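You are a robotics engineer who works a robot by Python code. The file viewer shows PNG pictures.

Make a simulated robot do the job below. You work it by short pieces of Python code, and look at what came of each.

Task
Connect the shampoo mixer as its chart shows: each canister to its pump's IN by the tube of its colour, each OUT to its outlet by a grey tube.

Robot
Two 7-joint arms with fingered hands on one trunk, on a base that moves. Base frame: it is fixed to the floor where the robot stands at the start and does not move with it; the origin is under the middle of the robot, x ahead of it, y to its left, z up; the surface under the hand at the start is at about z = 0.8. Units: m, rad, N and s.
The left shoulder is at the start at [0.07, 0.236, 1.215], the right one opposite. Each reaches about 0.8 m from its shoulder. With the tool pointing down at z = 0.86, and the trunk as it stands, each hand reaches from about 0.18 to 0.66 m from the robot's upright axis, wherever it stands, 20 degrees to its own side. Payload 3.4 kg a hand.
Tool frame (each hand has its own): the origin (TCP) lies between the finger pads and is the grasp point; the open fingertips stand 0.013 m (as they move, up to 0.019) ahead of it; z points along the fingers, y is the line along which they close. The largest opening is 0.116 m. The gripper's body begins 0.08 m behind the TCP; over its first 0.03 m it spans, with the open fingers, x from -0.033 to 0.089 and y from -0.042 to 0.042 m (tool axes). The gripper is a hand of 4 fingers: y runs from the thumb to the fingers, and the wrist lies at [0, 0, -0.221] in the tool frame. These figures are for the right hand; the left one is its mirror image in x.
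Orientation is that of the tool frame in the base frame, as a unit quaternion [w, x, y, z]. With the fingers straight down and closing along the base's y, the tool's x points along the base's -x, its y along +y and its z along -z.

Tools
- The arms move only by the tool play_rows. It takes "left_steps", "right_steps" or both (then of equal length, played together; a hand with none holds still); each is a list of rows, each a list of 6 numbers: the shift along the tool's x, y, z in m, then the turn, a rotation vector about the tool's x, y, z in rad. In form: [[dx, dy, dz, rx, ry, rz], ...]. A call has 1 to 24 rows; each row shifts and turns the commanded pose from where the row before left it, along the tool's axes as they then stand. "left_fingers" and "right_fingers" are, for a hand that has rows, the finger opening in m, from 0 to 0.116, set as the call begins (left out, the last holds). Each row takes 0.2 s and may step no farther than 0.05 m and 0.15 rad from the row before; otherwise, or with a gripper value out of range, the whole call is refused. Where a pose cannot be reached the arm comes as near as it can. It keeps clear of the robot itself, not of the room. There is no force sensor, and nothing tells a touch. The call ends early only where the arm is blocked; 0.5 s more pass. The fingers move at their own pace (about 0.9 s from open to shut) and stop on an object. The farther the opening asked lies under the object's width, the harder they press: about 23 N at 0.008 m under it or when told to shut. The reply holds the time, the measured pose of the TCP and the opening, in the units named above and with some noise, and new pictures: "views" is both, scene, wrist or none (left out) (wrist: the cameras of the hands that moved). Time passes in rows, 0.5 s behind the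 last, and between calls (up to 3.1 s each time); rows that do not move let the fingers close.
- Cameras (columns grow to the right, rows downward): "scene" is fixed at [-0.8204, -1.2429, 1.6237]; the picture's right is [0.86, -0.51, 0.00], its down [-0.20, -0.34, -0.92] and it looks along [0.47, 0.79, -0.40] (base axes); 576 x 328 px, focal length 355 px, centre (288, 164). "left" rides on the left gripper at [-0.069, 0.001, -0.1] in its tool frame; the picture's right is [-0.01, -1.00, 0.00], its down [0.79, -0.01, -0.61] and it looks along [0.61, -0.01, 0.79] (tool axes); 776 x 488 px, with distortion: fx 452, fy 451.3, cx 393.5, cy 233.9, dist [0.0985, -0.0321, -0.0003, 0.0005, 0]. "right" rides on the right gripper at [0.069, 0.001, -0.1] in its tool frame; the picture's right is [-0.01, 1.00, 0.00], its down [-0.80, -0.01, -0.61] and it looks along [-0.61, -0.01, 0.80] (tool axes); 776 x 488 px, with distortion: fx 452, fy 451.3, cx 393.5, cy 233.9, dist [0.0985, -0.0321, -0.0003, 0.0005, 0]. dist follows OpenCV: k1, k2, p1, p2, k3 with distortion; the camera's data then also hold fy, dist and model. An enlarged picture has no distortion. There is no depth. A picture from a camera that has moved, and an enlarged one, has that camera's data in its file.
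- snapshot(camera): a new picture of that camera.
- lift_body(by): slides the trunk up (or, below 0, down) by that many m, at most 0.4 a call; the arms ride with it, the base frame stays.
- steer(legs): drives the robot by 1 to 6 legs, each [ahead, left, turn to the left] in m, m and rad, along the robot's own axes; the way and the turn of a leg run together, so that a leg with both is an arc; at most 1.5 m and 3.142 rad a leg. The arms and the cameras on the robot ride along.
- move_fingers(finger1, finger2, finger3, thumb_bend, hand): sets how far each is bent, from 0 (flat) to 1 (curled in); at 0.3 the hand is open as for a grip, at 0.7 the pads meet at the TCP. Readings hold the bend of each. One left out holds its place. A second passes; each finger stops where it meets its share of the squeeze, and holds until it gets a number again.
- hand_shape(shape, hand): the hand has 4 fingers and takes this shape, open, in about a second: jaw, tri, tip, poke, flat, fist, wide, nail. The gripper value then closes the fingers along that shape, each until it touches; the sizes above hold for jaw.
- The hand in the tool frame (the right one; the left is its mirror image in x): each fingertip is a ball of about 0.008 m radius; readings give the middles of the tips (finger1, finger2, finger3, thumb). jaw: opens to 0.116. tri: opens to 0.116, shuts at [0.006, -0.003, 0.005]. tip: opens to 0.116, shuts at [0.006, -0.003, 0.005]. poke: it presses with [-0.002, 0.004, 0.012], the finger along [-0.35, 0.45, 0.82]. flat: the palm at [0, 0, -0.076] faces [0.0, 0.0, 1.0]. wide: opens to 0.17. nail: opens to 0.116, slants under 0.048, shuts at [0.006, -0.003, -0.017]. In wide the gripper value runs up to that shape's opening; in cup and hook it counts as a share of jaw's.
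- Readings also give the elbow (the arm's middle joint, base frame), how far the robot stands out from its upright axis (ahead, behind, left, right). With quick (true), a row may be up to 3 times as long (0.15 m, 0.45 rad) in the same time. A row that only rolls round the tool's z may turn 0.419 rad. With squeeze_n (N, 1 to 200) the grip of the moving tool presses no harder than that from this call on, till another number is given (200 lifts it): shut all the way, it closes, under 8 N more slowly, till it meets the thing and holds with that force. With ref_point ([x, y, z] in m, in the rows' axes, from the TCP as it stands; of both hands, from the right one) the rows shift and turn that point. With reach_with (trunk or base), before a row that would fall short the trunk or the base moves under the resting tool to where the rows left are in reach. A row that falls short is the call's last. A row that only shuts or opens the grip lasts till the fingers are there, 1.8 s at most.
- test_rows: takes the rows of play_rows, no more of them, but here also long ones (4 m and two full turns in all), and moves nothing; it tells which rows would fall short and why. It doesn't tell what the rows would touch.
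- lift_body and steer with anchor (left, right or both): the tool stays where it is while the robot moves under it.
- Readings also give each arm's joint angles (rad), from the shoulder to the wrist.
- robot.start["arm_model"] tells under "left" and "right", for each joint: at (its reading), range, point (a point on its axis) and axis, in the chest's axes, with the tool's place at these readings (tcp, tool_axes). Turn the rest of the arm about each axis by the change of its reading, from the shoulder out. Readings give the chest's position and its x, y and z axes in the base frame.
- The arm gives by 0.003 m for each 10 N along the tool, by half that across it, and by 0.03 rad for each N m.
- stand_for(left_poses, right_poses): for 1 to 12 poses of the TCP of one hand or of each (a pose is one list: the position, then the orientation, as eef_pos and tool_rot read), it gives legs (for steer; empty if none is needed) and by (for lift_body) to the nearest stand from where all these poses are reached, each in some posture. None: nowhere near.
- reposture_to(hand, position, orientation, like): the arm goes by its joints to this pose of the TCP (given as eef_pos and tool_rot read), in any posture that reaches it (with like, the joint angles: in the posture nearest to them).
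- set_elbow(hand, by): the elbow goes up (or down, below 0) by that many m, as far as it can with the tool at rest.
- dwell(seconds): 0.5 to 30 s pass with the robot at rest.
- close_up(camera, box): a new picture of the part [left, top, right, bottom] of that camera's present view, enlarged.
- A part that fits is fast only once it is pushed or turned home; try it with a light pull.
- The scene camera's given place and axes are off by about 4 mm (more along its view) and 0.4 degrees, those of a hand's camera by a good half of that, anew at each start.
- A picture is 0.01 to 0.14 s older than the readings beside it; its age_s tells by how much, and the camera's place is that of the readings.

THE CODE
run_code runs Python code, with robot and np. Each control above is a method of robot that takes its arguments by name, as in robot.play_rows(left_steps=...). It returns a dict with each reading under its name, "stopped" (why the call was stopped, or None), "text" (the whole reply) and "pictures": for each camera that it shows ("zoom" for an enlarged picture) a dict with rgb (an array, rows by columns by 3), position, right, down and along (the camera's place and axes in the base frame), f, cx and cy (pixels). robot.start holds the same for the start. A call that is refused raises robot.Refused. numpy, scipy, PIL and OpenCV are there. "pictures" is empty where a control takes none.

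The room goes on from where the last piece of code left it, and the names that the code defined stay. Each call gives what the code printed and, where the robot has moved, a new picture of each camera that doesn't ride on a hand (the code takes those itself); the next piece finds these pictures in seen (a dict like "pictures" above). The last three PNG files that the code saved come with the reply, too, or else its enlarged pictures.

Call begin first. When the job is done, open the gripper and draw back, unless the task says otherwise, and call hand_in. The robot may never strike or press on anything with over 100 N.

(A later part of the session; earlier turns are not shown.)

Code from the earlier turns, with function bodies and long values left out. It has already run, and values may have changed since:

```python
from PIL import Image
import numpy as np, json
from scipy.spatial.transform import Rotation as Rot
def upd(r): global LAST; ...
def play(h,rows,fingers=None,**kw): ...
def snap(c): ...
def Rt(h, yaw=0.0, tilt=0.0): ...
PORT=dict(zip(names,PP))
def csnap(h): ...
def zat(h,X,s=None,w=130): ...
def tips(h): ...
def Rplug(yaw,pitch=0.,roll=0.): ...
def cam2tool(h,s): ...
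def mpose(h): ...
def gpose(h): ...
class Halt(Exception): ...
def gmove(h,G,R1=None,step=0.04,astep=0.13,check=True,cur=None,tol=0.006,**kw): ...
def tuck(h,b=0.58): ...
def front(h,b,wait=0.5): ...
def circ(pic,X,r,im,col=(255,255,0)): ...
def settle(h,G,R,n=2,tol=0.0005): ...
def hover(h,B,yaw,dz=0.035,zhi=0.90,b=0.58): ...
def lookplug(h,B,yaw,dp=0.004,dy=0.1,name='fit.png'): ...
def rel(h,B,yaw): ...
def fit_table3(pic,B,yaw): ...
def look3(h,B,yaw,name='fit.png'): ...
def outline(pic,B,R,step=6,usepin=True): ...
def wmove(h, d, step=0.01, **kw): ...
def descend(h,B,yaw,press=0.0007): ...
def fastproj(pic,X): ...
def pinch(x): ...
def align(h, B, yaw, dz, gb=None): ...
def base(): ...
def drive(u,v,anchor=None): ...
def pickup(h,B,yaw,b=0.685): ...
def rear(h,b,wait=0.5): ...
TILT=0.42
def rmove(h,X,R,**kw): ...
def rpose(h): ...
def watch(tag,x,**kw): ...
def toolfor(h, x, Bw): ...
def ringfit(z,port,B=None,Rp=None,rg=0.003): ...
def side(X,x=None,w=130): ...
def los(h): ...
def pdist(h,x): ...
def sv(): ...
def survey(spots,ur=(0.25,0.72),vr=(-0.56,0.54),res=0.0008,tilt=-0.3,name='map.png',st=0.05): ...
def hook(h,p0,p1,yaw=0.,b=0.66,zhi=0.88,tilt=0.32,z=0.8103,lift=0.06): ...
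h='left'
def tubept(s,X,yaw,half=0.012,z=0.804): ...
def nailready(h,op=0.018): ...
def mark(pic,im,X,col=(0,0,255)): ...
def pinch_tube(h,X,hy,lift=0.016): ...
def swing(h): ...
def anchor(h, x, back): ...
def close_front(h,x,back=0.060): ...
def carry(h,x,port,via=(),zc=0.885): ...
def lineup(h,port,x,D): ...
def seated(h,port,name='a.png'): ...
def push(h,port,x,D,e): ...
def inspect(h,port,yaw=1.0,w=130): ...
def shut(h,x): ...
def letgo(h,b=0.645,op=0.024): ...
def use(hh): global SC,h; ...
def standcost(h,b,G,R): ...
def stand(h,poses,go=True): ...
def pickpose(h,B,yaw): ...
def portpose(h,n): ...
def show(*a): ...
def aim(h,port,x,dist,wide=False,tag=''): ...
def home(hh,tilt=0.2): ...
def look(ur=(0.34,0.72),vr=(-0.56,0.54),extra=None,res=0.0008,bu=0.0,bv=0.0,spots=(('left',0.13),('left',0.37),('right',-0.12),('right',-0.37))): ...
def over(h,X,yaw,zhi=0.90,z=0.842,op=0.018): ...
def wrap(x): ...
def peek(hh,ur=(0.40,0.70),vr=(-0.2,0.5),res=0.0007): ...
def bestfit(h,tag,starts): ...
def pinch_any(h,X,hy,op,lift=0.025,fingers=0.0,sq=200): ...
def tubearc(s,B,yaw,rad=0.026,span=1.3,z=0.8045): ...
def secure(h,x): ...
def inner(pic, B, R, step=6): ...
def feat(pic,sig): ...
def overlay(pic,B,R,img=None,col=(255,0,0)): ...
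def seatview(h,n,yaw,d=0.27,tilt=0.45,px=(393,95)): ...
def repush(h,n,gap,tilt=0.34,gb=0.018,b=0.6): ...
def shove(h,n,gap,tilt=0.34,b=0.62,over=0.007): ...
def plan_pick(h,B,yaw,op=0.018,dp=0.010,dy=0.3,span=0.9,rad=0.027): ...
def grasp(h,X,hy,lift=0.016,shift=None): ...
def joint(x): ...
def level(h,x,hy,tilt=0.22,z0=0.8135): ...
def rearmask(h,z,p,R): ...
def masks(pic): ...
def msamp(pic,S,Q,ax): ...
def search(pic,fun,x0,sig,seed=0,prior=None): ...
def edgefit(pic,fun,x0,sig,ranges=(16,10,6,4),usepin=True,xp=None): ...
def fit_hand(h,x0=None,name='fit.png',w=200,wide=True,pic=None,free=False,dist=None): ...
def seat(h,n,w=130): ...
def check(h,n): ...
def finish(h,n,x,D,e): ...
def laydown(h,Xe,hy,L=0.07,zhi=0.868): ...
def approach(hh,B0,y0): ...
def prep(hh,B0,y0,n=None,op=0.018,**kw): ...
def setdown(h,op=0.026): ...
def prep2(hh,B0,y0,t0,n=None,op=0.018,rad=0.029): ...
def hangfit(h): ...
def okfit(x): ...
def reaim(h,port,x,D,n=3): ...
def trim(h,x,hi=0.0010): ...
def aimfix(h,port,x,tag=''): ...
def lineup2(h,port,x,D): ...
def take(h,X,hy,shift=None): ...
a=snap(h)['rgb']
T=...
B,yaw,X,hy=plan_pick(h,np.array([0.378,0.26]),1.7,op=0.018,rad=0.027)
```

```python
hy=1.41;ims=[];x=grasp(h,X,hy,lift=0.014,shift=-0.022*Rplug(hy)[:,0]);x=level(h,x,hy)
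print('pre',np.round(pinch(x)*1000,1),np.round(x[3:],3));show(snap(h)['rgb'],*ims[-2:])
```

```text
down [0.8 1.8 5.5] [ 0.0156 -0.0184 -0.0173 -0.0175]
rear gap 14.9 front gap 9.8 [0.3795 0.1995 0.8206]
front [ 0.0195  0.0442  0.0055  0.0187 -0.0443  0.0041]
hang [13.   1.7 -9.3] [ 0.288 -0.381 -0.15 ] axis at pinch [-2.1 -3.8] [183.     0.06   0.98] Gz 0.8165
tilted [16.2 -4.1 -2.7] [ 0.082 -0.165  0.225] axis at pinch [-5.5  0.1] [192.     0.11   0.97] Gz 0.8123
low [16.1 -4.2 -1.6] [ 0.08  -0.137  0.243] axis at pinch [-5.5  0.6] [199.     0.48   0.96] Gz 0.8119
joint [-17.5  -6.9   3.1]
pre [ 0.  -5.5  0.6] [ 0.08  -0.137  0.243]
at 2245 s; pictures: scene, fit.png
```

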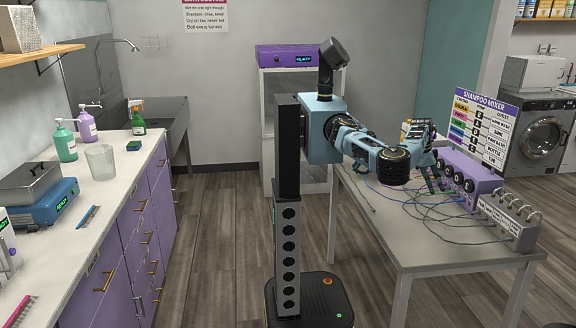

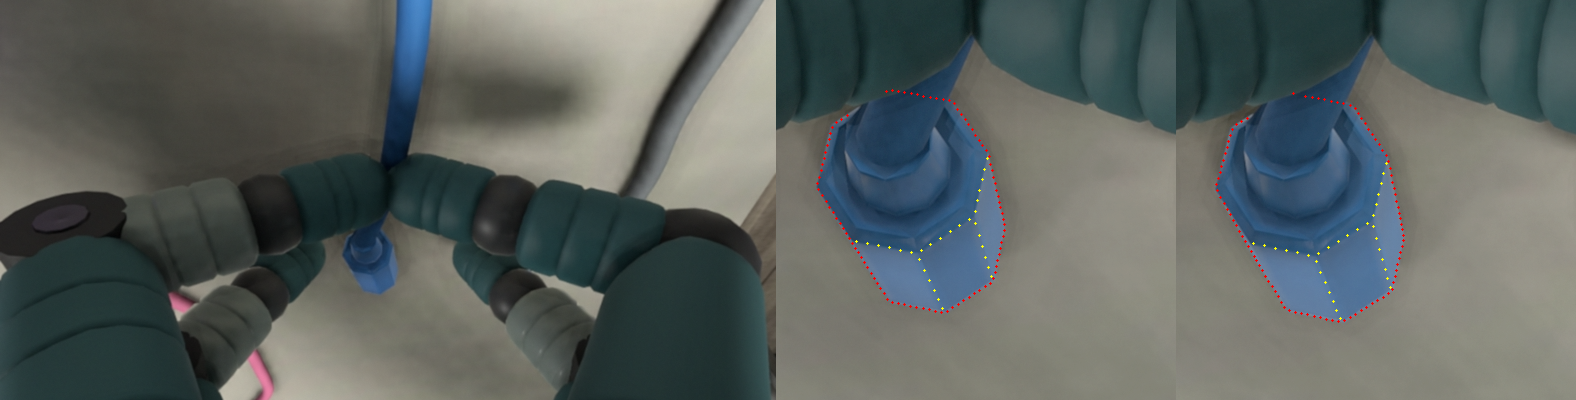

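```python
Xr,R=rpose(h);Q=Rot.from_euler('z',-0.27).as_matrix();rmove(h,Xr,Q@R,astep=0.06);upd(robot.dwell(seconds=0.5));hy-=0.27
x=bestfit(h,'turned',[[0.015,0.009,-0.002,0.3,-0.14,0.24],[0.016,0.004,-0.002,0.2,-0.14,0.24],[0.016,0.0,-0.002,0.1,-0.14,0.1],[0.015,0.009,-0.002,0.3,-0.14,-0.1]])
print('joint',np.round(joint(x)*1000,1));show(snap(h)['rgb'],*ims[-2:])
```

```text
turned [11.9  7.9 -2.1] [ 0.468 -0.16  -0.282] axis at pinch [2. 0.] [227.     0.47   0.99] Gz 0.8121
joint [-18.1  -7.2   3.3]
at 2247 s; pictures: scene, fit.png
```

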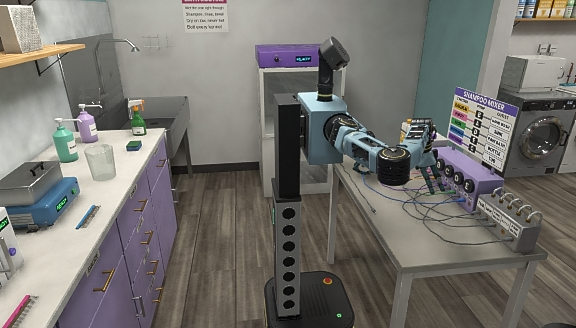

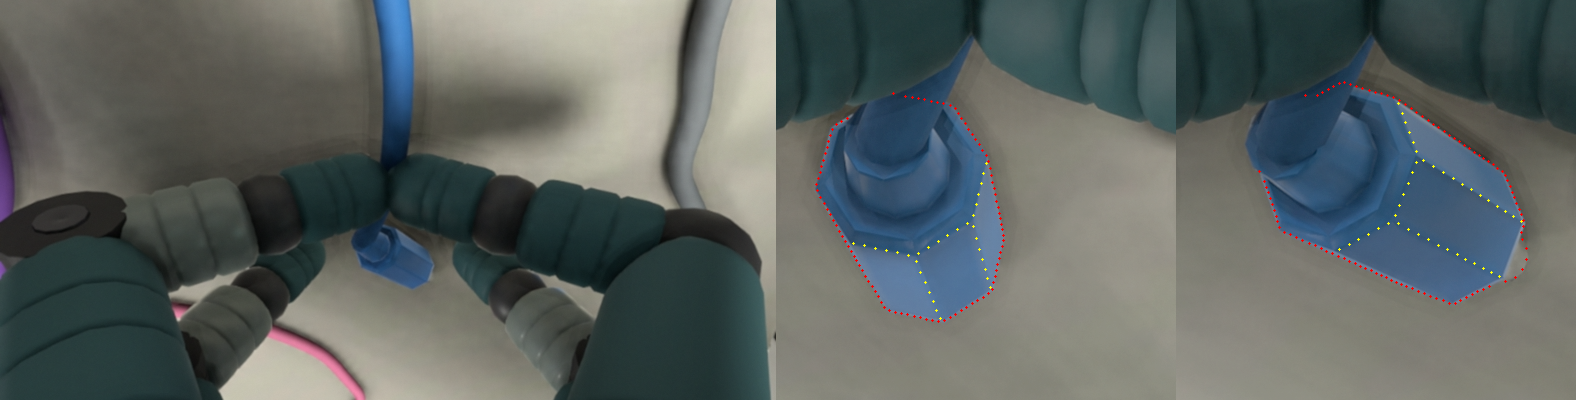

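```python
Xr,R=rpose(h);Q=Rot.from_euler('z',0.31).as_matrix();rmove(h,Xr,Q@R,astep=0.06);upd(robot.dwell(seconds=0.5));hy+=0.31
x=bestfit(h,'back',[[0.016,-0.005,-0.002,0.05,-0.14,0.24],[0.016,-0.004,-0.002,0.1,-0.14,0.1],[0.016,-0.007,-0.002,0.0,-0.14,-0.2]])
print('joint',np.round(joint(x)*1000,1),tips(h));show(snap(h)['rgb'],*ims[-1:])
```

```text
back [16.  -5.9 -1.4] [ 0.03  -0.138  0.262] axis at pinch [-6.4  0.8] [197.     0.06   0.94] Gz 0.8106
joint [-17.6  -6.9   3.2] [[-0.0191  0.0078 -0.0174]
 [ 0.0188  0.0271  0.0048]
 [ 0.0191 -0.0269  0.0057]
 [-0.0194 -0.0071 -0.0176]]
at 2249 s; pictures: scene, fit.png
```

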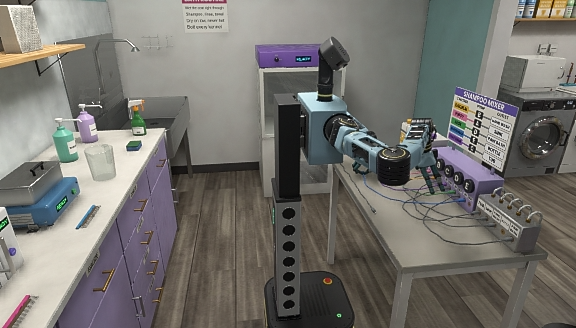

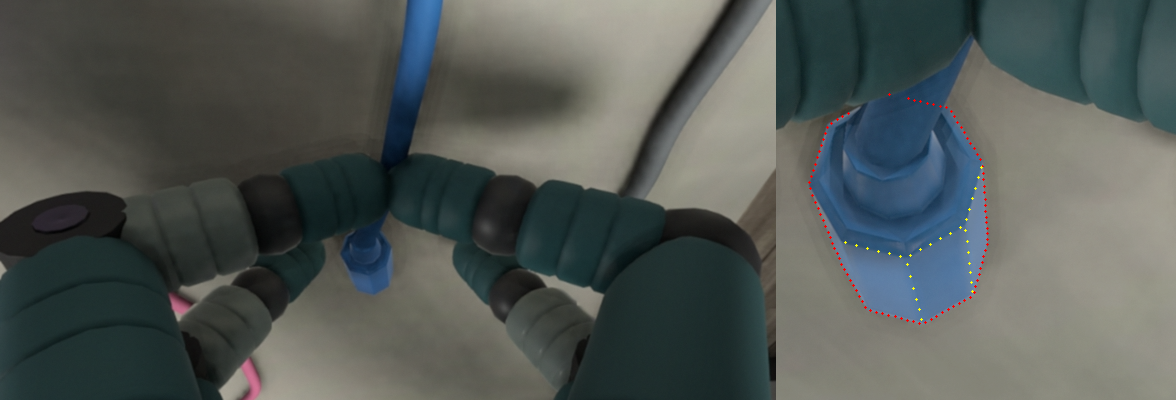

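```python
def secure2(h,x):
    yo=pinch(x)[1]*(-1 if h=='left' else 1);db=float(np.clip(yo/0.155,-0.05,0.05))
    upd(robot.move_fingers(finger2=0.615-db,finger3=0.615+db,hand=h));upd(robot.dwell(seconds=0.5));print(tips(h)[1:3,1])
    upd(robot.move_fingers(finger2=0.72-db,finger3=0.72+db,hand=h));upd(robot.dwell(seconds=1.5))
    x=wrap(bestfit(h,'shut',[x,np.r_[x[:5],0],np.r_[x[0],x[1],x[2]+0.004,x[3],x[4]+0.15,x[5]]]));print(tips(h)[1:3,1:].ravel())
    wmove(h,[0,0,0.02],0.007);x1=wrap(watch('lift',x));return x1,(pdist(h,x)+pdist(h,x1))/2
ims=[];x,D=secure2(h,x);print(x,D);show(snap(h)['rgb'],*ims[-2:])
```

```text
[ 0.0271 -0.0145]
shut [14.8 -7.8 -0.1] [ 0.119 -0.093 -0.291] axis at pinch [-9.6  1.3] [144.     0.49   0.99] Gz 0.8108
[ 0.0218  0.0068 -0.0019 -0.0009]
lift 2254.2 B [15.7 -8.1 -0.4] ypr [ 0.119 -0.089 -0.302] axis at pinch [-10.   1.] [168.     0.51   0.93] [ 0.0234  0.0068 -0.0019 -0.0009]
[ 0.0157 -0.0081 -0.0004  0.1185 -0.0886 -0.3025] 0.1409051249922751
at 2254 s; pictures: scene, fit.png
```

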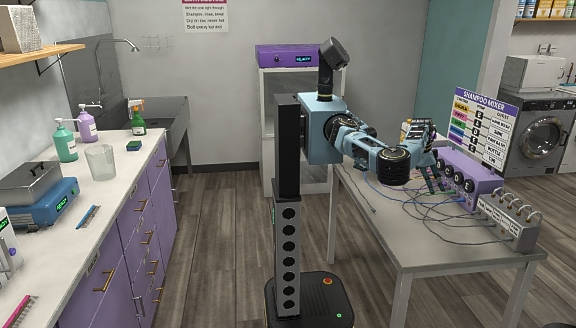

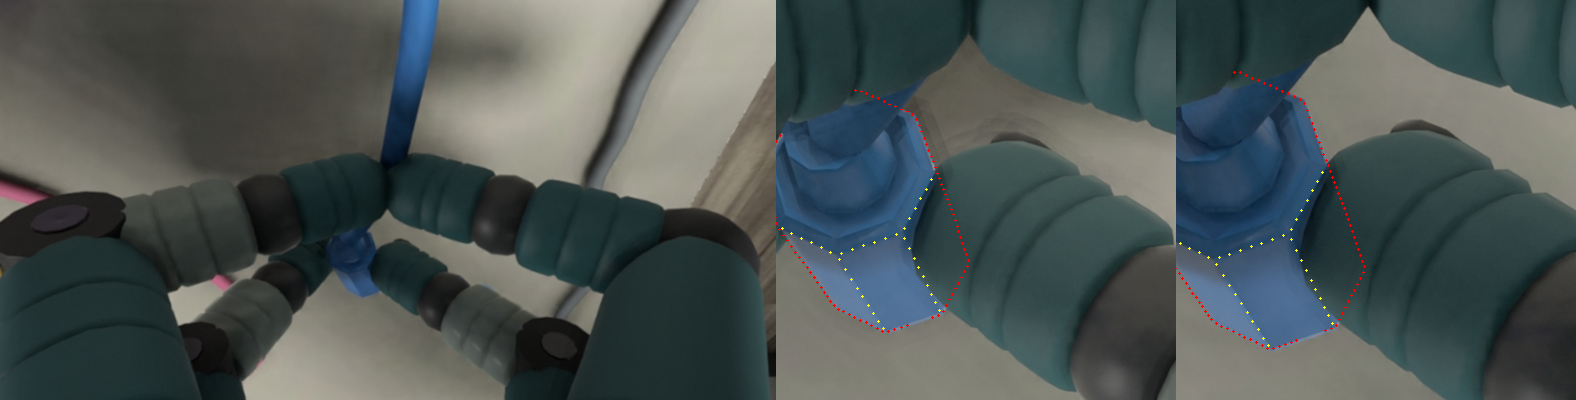

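```python
def crop(im,x,hh): 
    return im
n='blue';port=PORT[n];carry(h,x,port,[([0.47,0.25,0.89],0.9),([0.56,0.27,0.895],0.3)],zc=0.87)
ims=[];x,e=lineup2(h,port,x,D);print(tips(h)[1:3,1:].ravel())
zz=zat(h,port+[-0.015,0,0],w=220);g,Rg=gpose(h)
show(snap(h)['rgb'],ims[0],ims[-1],zz['rgb'][:400,190:590])
```

```text
plain [15.4 -9.2  0.6] [ 0.091 -0.053 -0.355] [168.     0.9    0.99]
mid | tip [-11.5  -1.3   0.1] ring [ 0.3 -0.5] 55 axis [ 1.    -0.003 -0.001]
near | tip [-4.9  0.1  0.3] ring [ 0.6 -0.9] 54 axis [ 1.    -0.004 -0.   ]
[ 0.0234  0.0068 -0.0017 -0.0022]
at 2264 s; pictures: scene, fit.png
```

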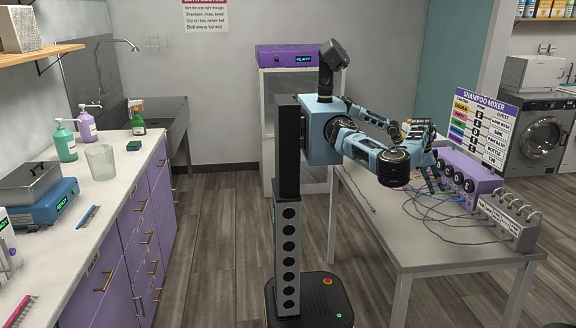

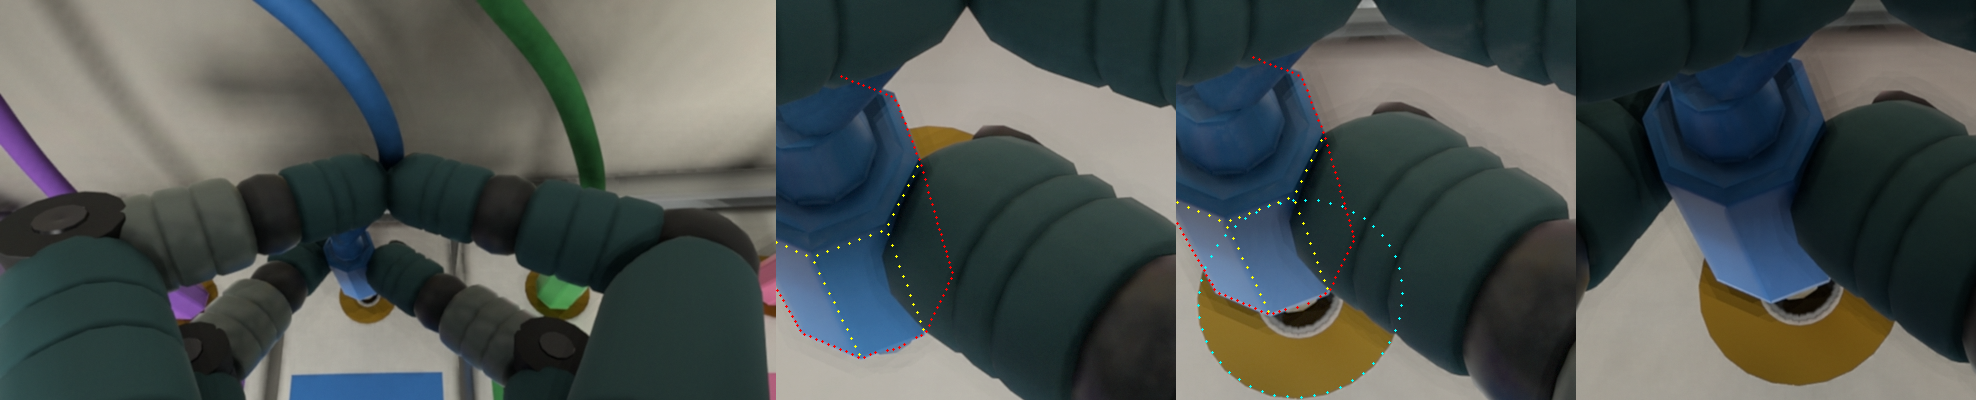

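```python
ims=[];x1,ok=push(h,port,x,D,e);print(ok,tips(h)[1:3,1:].ravel());show(snap(h)['rgb'],*ims[-4:-1])
if ok:
    upd(robot.move_fingers(finger2=0.59,finger3=0.68,hand=h));upd(robot.dwell(seconds=0.5))
    wmove(h,[0,-0.008,0.002],0.004)
    letgo(h);wmove(h,[-0.04,0,0.03],0.02);im,off=check(h,n);out=[im]
    if off<-0.0015:
        shove(h,n,-off);im,off=check(h,n);out.append(im)
    Image.fromarray(np.hstack(out)).save('a.png')
```

```text
in 4 | tip 3.8 -0.0 0.4 | ring -0.4 0.2 n 51 | B 15.3 -9.4 0.5 0.09 -0.05 -0.33 | fit 147 0.78 0.97
in 9 | tip 7.1 -0.1 0.5 | ring 0.6 0.0 n 49 | B 15.3 -9.7 0.5 0.09 -0.05 -0.33 | fit 147 0.52 0.99
in 15 | tip 11.3 0.9 1.1 | ring 0.4 0.2 n 43 | B 15.5 -9.2 1.0 0.09 -0.03 -0.36 | fit 111 1.05 0.86
in 19 | tip 14.3 0.4 0.3 | ring -0.8 -1.0 n 39 | B 15.3 -9.6 0.6 0.06 -0.03 -0.38 | fit 127 0.93 0.88
in 22 | tip 18.3 0.1 -1.2 | ring 0.3 0.2 n 35 | B 15.3 -9.9 0.2 0.06 -0.07 -0.39 | fit 107 0.89 0.87
pull | tip 14.4 -0.9 -1.0 | ring 0.4 -0.6 n 40 | B 15.2 -10.5 -0.1 0.04 -0.07 -0.45 | fit 116 0.88 0.85
home | tip 16.2 -0.5 -1.7 | ring 0.9 -0.4 n 37 | B 15.1 -10.7 -0.6 0.05 -0.10 -0.50 | fit 110 1.24 0.82
True [ 0.0252  0.0084  0.003  -0.003 ]
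open 0 [ 0.0201 -0.0177  0.0214 -0.0166 -0.0204 -0.0167 -0.0208 -0.0178]
blue face offset mm -4.3 ring n 73 [-0.2  1.8] [388.     0.6    0.92]
over [34.   2.  -2.9] [-0.021  0.081 -0.367] axis at pinch [ 2.7 -5.7] [224.     0.5    0.98] Gz 0.8516
 move [-2.5  1.9 -5.8]
over [35.5 -0.3  2.6] [-0.022  0.077 -0.372] axis at pinch [ 0.5 -0.1] [223.     0.53   0.98] Gz 0.8456
 move [ 1.8 -0.3 -1.5]
[ 0.0192  0.0093  0.0039  0.0192 -0.0101  0.0047]
 advanced 4.9 G to face 35.1 [ 0.0189  0.0088  0.0037  0.0192 -0.0101  0.0047]
 advanced 8.8 G to face 31.3 [ 0.0189  0.0088  0.0037  0.0192 -0.0101  0.0047]
 advanced 9.0 G to face 31.1 [ 0.0189  0.0088  0.0037  0.0192 -0.0101  0.0047]
blue face offset mm 0.0 ring n 59 [0.5 0.4] [380.     0.58   0.94]
at 2315 s; pictures: scene, fit.png, a.png
```

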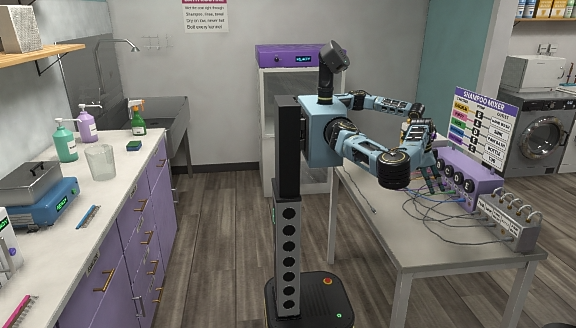

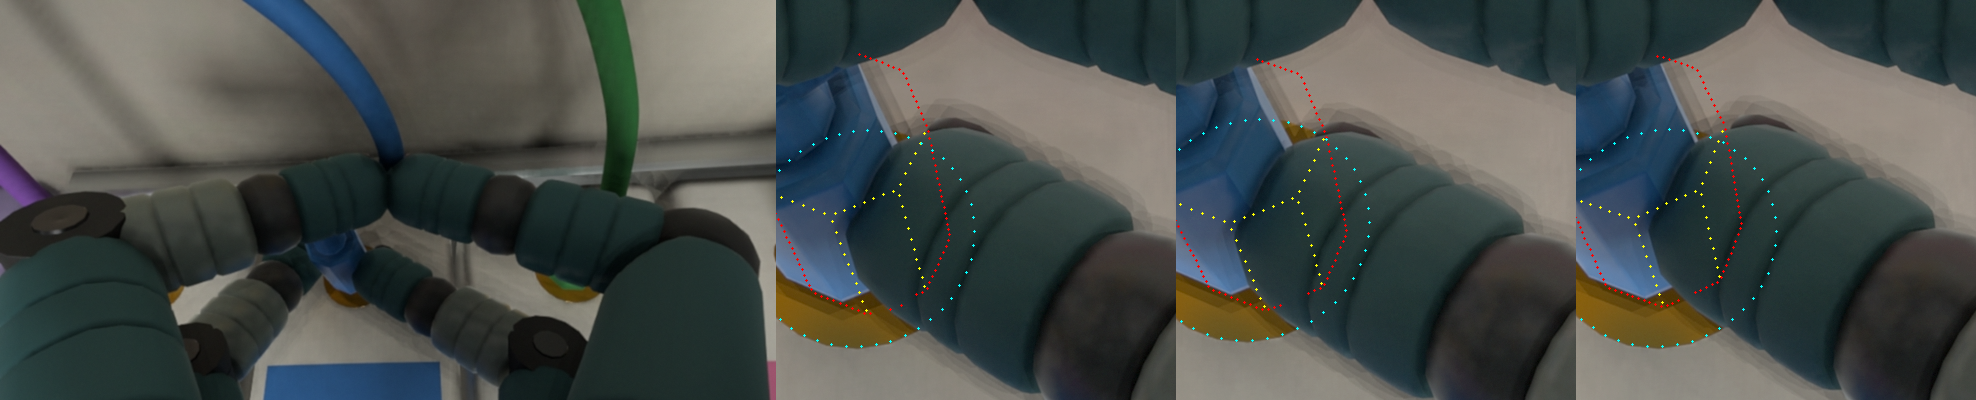

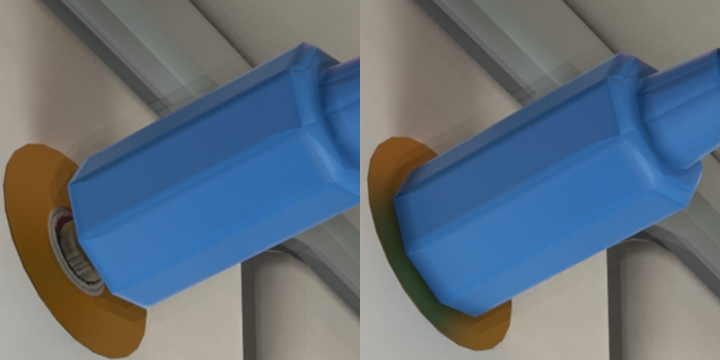

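```python
B,yaw,X,hy=prep('right',np.array([0.297,-0.177]),-1.57,'bottle',op=0.018,rad=0.028)
```

```text
stand [ 0.459  0.04  -0.02 ] now 0.573
[ 0.0399 -0.0163 -0.0017]
plug [ 0.2959 -0.1772  0.8068] -1.576 [227.     0.73   0.9 ] tube dir -1.576 0.065 hand yaw -1.576
at 2329 s; pictures: scene, fit.png
```

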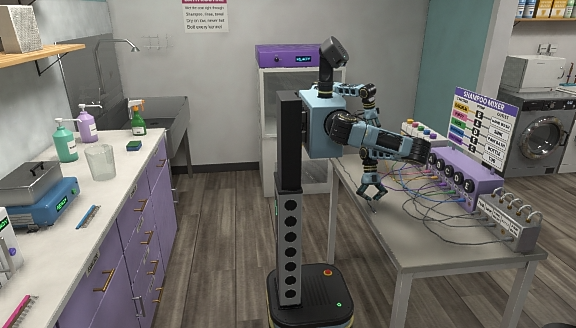

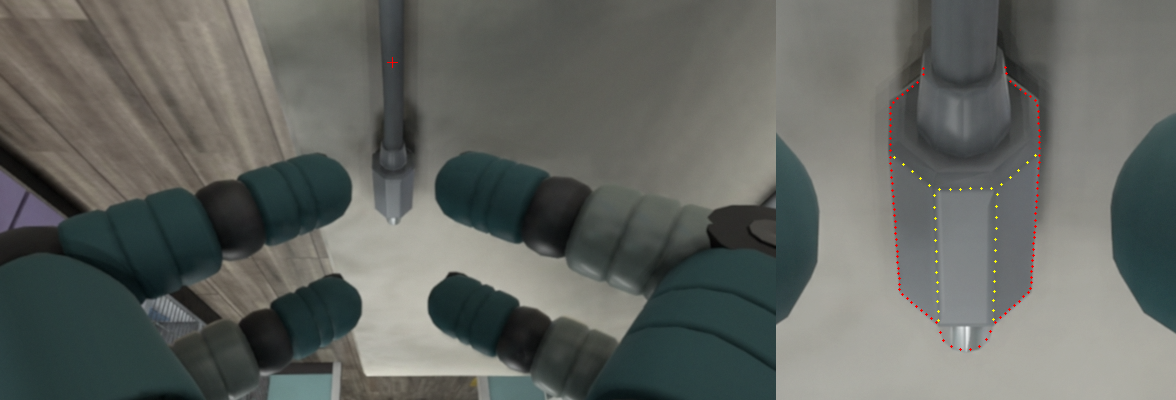

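```python
ims=[];x,D=take(h,X,hy)
```

```text
down [0.3 0.8 3.9] [ 0.017  -0.0179 -0.0157 -0.0177]
rear gap 14.4 front gap 10.5 [ 0.2953 -0.1132  0.8227]
front [-0.0195  0.0443  0.0045 -0.019  -0.043   0.0058]
hang [18.5 -9.5 -4.4] [-0.173 -0.157  0.079] axis at pinch [-6.2 -1.4] [175.     0.1    0.93] Gz 0.8178
pre [ 0.  -6.2 -1.4] [-0.173 -0.157  0.079]
shut 2342.3 B [21.  -0.7 -6.5] ypr [-0.022 -0.173 -0.024] axis at pinch [-0.2 -2.8] [172.     0.71   0.94] [ 0.0122  0.0056 -0.0133  0.0068]
rear gap 14.4
lift 2343.4 B [21.9 -0.7 -6.9] ypr [-0.02  -0.173 -0.021] axis at pinch [-0.3 -3.1] [175.     0.47   0.93] [ 0.0122  0.0056 -0.0133  0.0068]
[ 0.0219 -0.0007 -0.0069 -0.0201 -0.1728 -0.0215] 0.14989064480029243
at 2343 s; pictures: scene, fit.png
```

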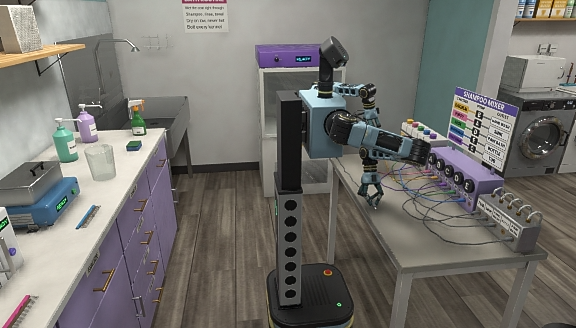

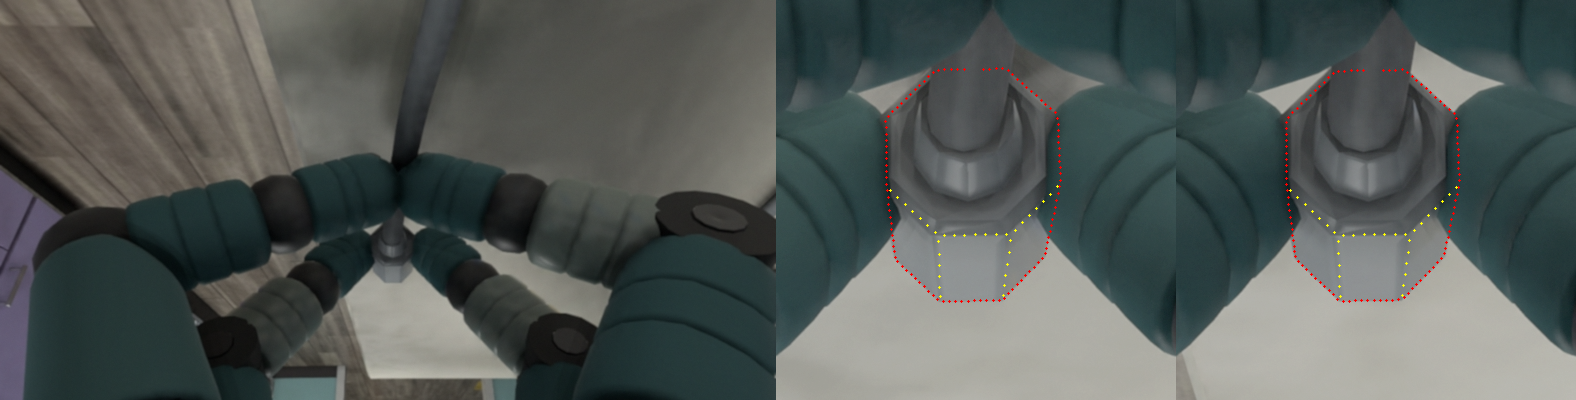

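```python
n='bottle';port=PORT[n];carry(h,x,port,[([0.35,-0.30,0.865],-1.35),([0.37,-0.45,0.865],-1.3),([0.39,-0.56,0.87],-1.25),([0.50,-0.52,0.89],-0.8),([0.585,-0.46,0.90],-0.25)],zc=0.85)
ims=[];x,e=lineup2(h,port,x,D);show(snap(h)['rgb'],ims[0],ims[-1])
```

```text
plain [21.3 -0.6 -7.1] [-0.02  -0.193 -0.027] [155.     0.47   0.86]
mid | tip [-12.6   0.4   0.2] ring [0.1 1.1] 61 axis [ 1.     0.    -0.006]
near | tip [-3.3  0.3 -0.9] ring [0.  1.7] 57 axis [ 1.     0.001 -0.008]
near | tip [-4.   0.   0.4] ring [0.1 1.2] 52 axis [ 1.     0.001 -0.004]
at 2360 s; pictures: scene, fit.png
```

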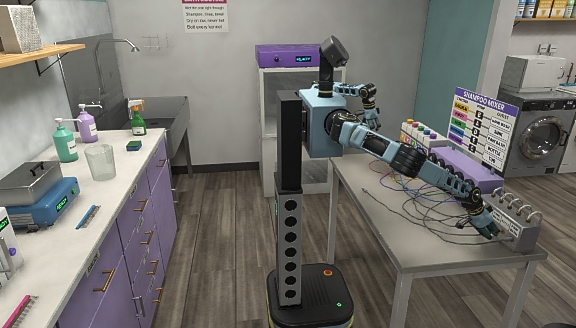

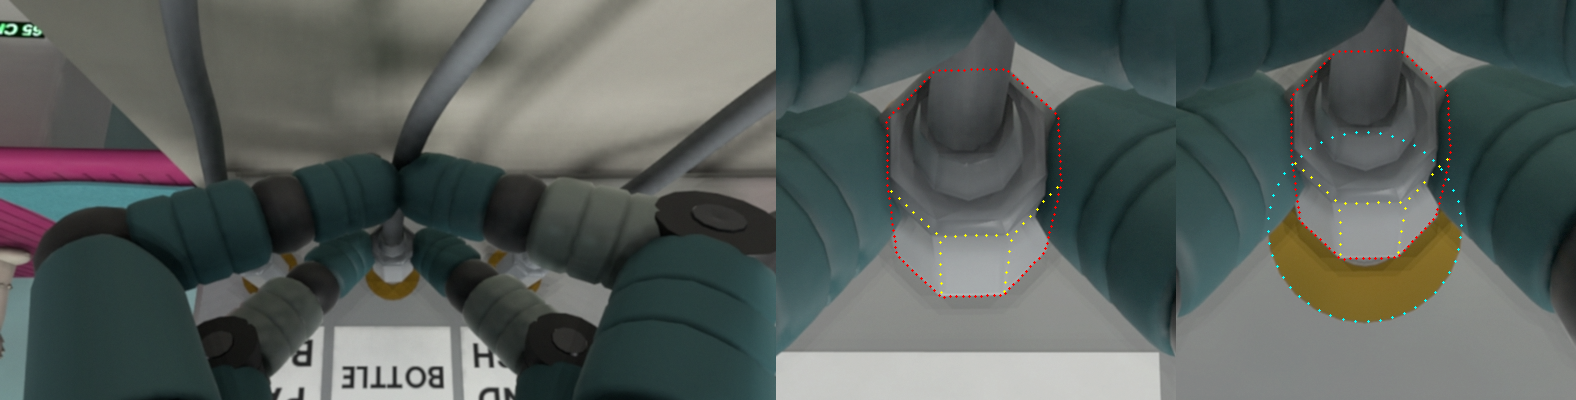

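```python
ims=[]; z=finish(h,n,x,D,e); show(ims[2],ims[4],z)
P=look(ur=(0.24,0.66),bu=-0.10)
```

```text
in 4 | tip 5.6 -0.1 -0.0 | ring -0.1 1.1 n 46 | B 21.2 -0.9 -7.3 -0.03 -0.20 -0.04 | fit 143 0.59 0.90
in 9 | tip 8.2 -0.1 0.5 | ring 0.8 0.6 n 43 | B 21.3 -0.8 -7.0 -0.02 -0.19 -0.03 | fit 151 0.69 0.85
in 15 | tip 11.5 0.1 -0.1 | ring 0.9 0.4 n 40 | B 21.2 -0.4 -7.5 0.01 -0.21 0.00 | fit 149 0.93 0.92
in 19 | tip 13.8 -0.1 -0.6 | ring 1.0 1.2 n 39 | B 21.2 -0.5 -7.6 -0.01 -0.23 0.01 | fit 138 0.75 0.90
in 22 | tip 14.9 -0.1 -0.8 | ring -0.1 1.0 n 38 | B 21.2 -0.4 -7.6 -0.01 -0.23 -0.00 | fit 139 0.69 0.88
pull | tip 11.7 0.1 0.3 | ring 0.4 0.7 n 42 | B 21.2 -1.4 -7.2 -0.02 -0.19 -0.00 | fit 152 0.81 0.89
home | tip 17.7 0.3 -0.5 | ring -0.5 -0.1 n 37 | B 21.2 -0.8 -7.4 0.01 -0.21 -0.00 | fit 151 0.94 0.94
open 0 [ 0.0195 -0.0177  0.0198 -0.017  -0.0209 -0.0166 -0.0205 -0.0176]
bottle face offset mm -0.0 ring n 74 [-0.2  1.6] [323.     0.52   0.92]
at 2392 s; pictures: scene, fit.png, map.png
```

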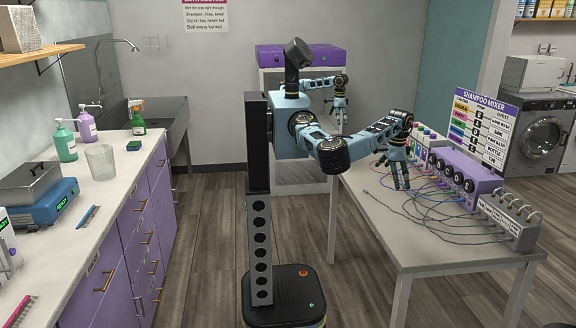

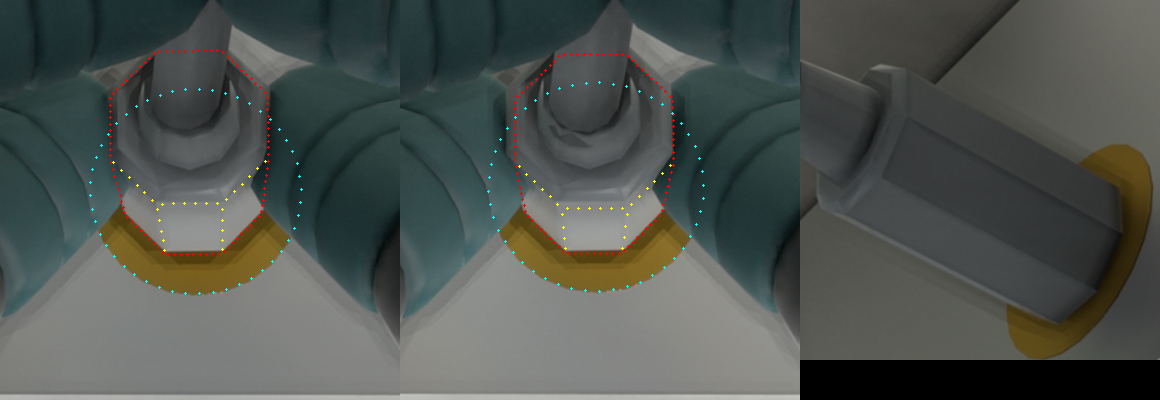

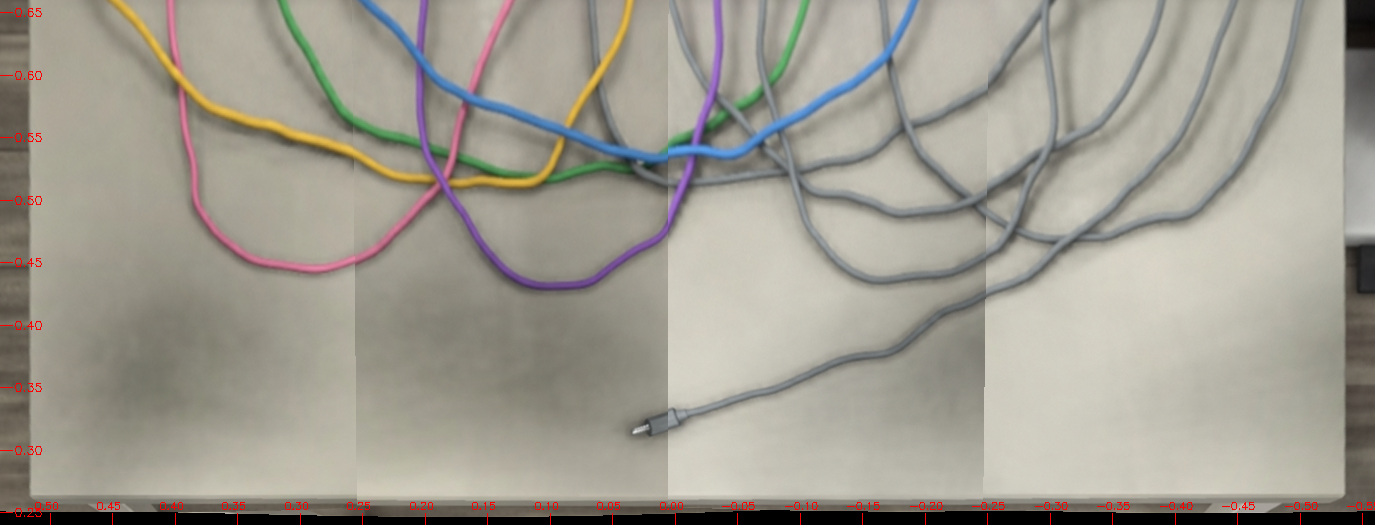

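```python
B0=np.array([0.318,0.02]);y0=1.87
for hh in ('left','right'):
    print(hh);stand(hh,[pickpose(hh,B0,y0),portpose(hh,'Eout')],go=False);stand(hh,[pickpose(hh,B0,y0)],go=False);stand(hh,[portpose(hh,'Eout')],go=False)
```

```text
left
stand [ 0.318 -0.04  -0.4  ] now 3.617
stand [ 0.012 -0.1   -0.24 ] now 0.941
stand [ 0.318 -0.04  -0.4  ] now 2.676
right
stand [0.006 0.02  0.04 ] now 0.715
stand [ 0.002 -0.1    0.04 ] now 0.107
stand [0.006 0.02  0.   ] now 0.608
at 2392 s; pictures: none, as the robot has not moved
```

```python
B,yaw,X,hy=prep('right',B0,y0,'Eout',op=0.018,rad=0.027)
```

```text
stand [0.006 0.02  0.04 ] now 0.716
[0.0156 0.0377 0.0043]
plug [0.3188 0.0207 0.8068] 1.883 [205.     0.42   0.95] tube dir 1.875 0.077 hand yaw 1.878
at 2406 s; pictures: scene, fit.png
```

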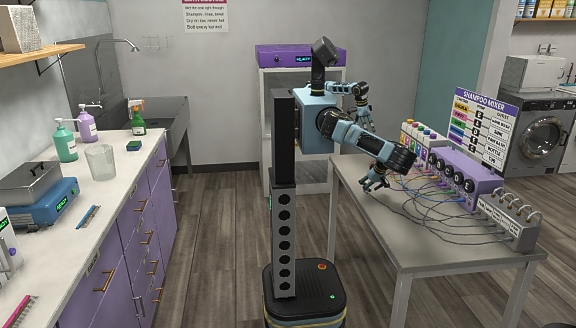

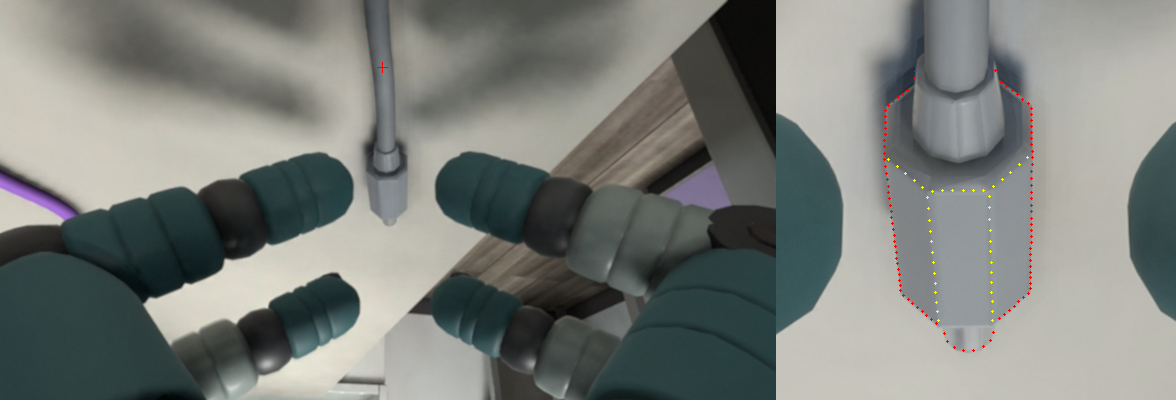

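```python
ims=[];x=grasp(h,X,hy,lift=0.014)
if not (abs(pinch(x)[2])<0.0016 and x[4]>-0.2): x=level(h,x,hy)
print('pre',np.round(pinch(x)*1000,1),np.round(x[3:],3),np.round(joint(x)*1000,1));show(snap(h)['rgb'],*ims[-2:])
```

```text
down [-1.9  1.1  5.5] [ 0.0168 -0.0187 -0.017  -0.0174]
rear gap 15.6 front gap 9.8 [ 0.3354 -0.0375  0.8202]
front [-0.0192  0.0438  0.0049 -0.0193 -0.0431  0.0059]
hang [17.3 -9.  -4.2] [-0.178 -0.145  0.059] axis at pinch [-5.9 -1.6] [176.     0.11   0.95] Gz 0.8153
tilted [15.5 -8.8 -3. ] [-0.171 -0.139 -0.024] axis at pinch [-6.1 -0.8] [152.     0.07   0.99] Gz 0.8137
joint [-17.7  -3.1   1.8]
pre [ 0.  -6.1 -0.8] [-0.171 -0.139 -0.024] [-17.7  -3.1   1.8]
at 2418 s; pictures: scene, fit.png
```

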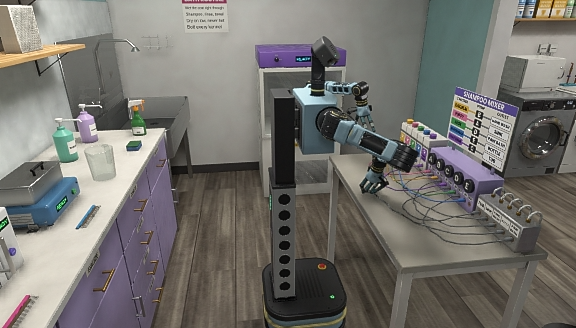

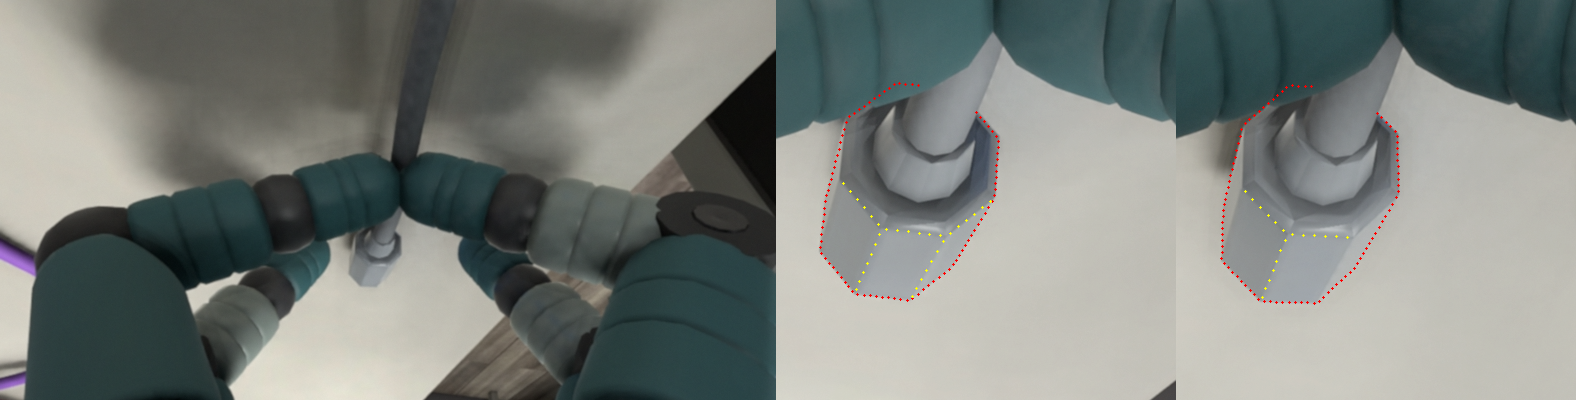

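```python
ims=[];x,D=secure(h,x);print(x,D);a=ims[-1]
if abs(pinch(x)[2])<0.0035 and abs(x[3])<0.2 and x[4]>-0.26:
    n='Eout';port=PORT[n];carry(h,x,port,[([0.42,-0.07,0.88],1.3),([0.50,-0.15,0.90],0.7),([0.575,-0.225,0.90],0.15)],zc=0.86)
    ims=[];x,e=lineup2(h,port,x,D);show(snap(h)['rgb'],a,ims[0],ims[-1])
else: show(snap(h)['rgb'],*ims[-2:])
```

```text
shut 2422.0 B [15.1  0.3 -2.2] ypr [ 0.009 -0.14  -0.005] axis at pinch [ 0.2 -0. ] [194.     0.46   0.96] [ 0.0134  0.0049 -0.0126  0.0045]
rear gap 15.6
lift 2423.0 B [15.6  0.3 -2.4] ypr [ 0.008 -0.145 -0.004] axis at pinch [ 0.2 -0.1] [195.     0.47   0.93] [ 0.0134  0.0049 -0.0126  0.0045]
[ 0.0156  0.0003 -0.0024  0.0082 -0.1449 -0.0039] 0.14264530056975938
plain [15.4  0.4 -2.2] [ 0.012 -0.142  0.001] [205.     0.48   0.98]
mid | tip [-9.8  0.1 -0.5] ring [-0.   1.3] 76 axis [ 1.     0.001 -0.002]
near | tip [-5.6 -0.3  0. ] ring [1.3 1.4] 65 axis [ 1.     0.002 -0.003]
at 2435 s; pictures: scene, fit.png
```

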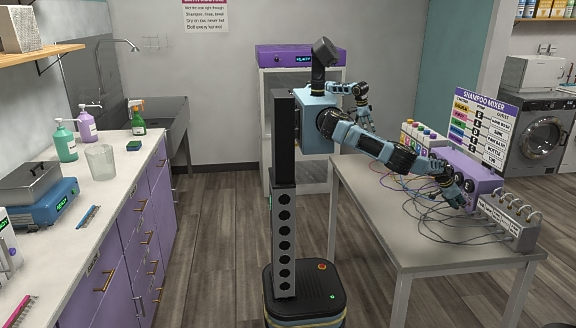

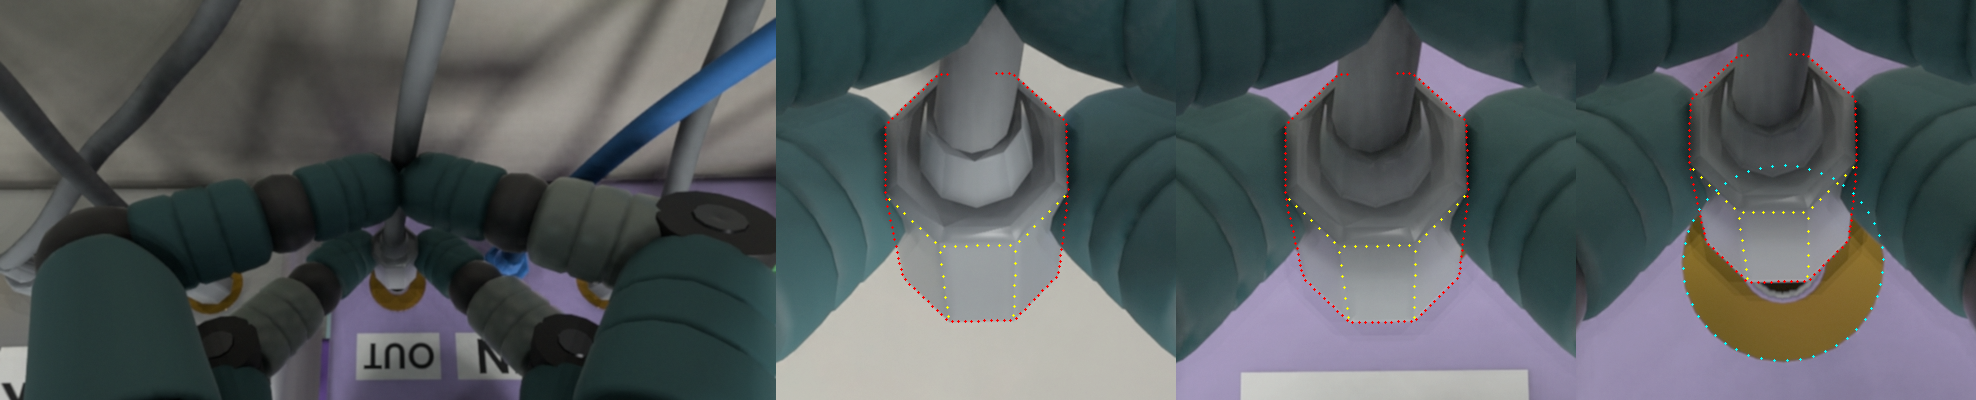

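```python
ims=[]; z=finish(h,n,x,D,e); show(ims[2],ims[4],z)
P=look(ur=(0.36,0.76))
```

```text
in 4 | tip 2.3 -0.0 1.0 | ring 0.2 0.5 n 55 | B 15.5 0.8 -1.8 0.03 -0.12 0.01 | fit 188 0.50 0.95
in 9 | tip 6.4 0.1 1.0 | ring -0.7 0.5 n 50 | B 15.5 0.5 -1.7 0.03 -0.11 0.01 | fit 185 0.49 0.97
in 15 | tip 12.6 0.1 0.9 | ring 0.9 0.8 n 47 | B 15.6 0.3 -1.5 0.02 -0.10 0.01 | fit 187 0.50 0.98
in 19 | tip 12.1 0.1 0.9 | ring -0.5 0.7 n 44 | B 15.5 0.4 -1.9 0.02 -0.12 0.02 | fit 184 0.94 0.98
in 22 | tip 13.9 0.1 0.5 | ring 0.7 -0.4 n 44 | B 15.4 0.4 -2.1 0.02 -0.12 0.01 | fit 171 1.00 0.87
pull | tip 13.7 0.0 0.4 | ring 0.6 -0.1 n 46 | B 15.5 0.1 -1.8 0.02 -0.13 0.01 | fit 179 0.58 0.97
home | tip 14.8 0.1 0.3 | ring 1.1 1.2 n 44 | B 15.4 0.2 -2.1 0.02 -0.12 0.01 | fit 170 0.91 0.88
open 0 [ 0.0203 -0.0176  0.0196 -0.0172 -0.0197 -0.017  -0.0195 -0.0176]
Eout face offset mm 0.1 ring n 74 [-1.1  0.4] [324.     0.49   0.98]
at 2465 s; pictures: scene, fit.png, map.png
```

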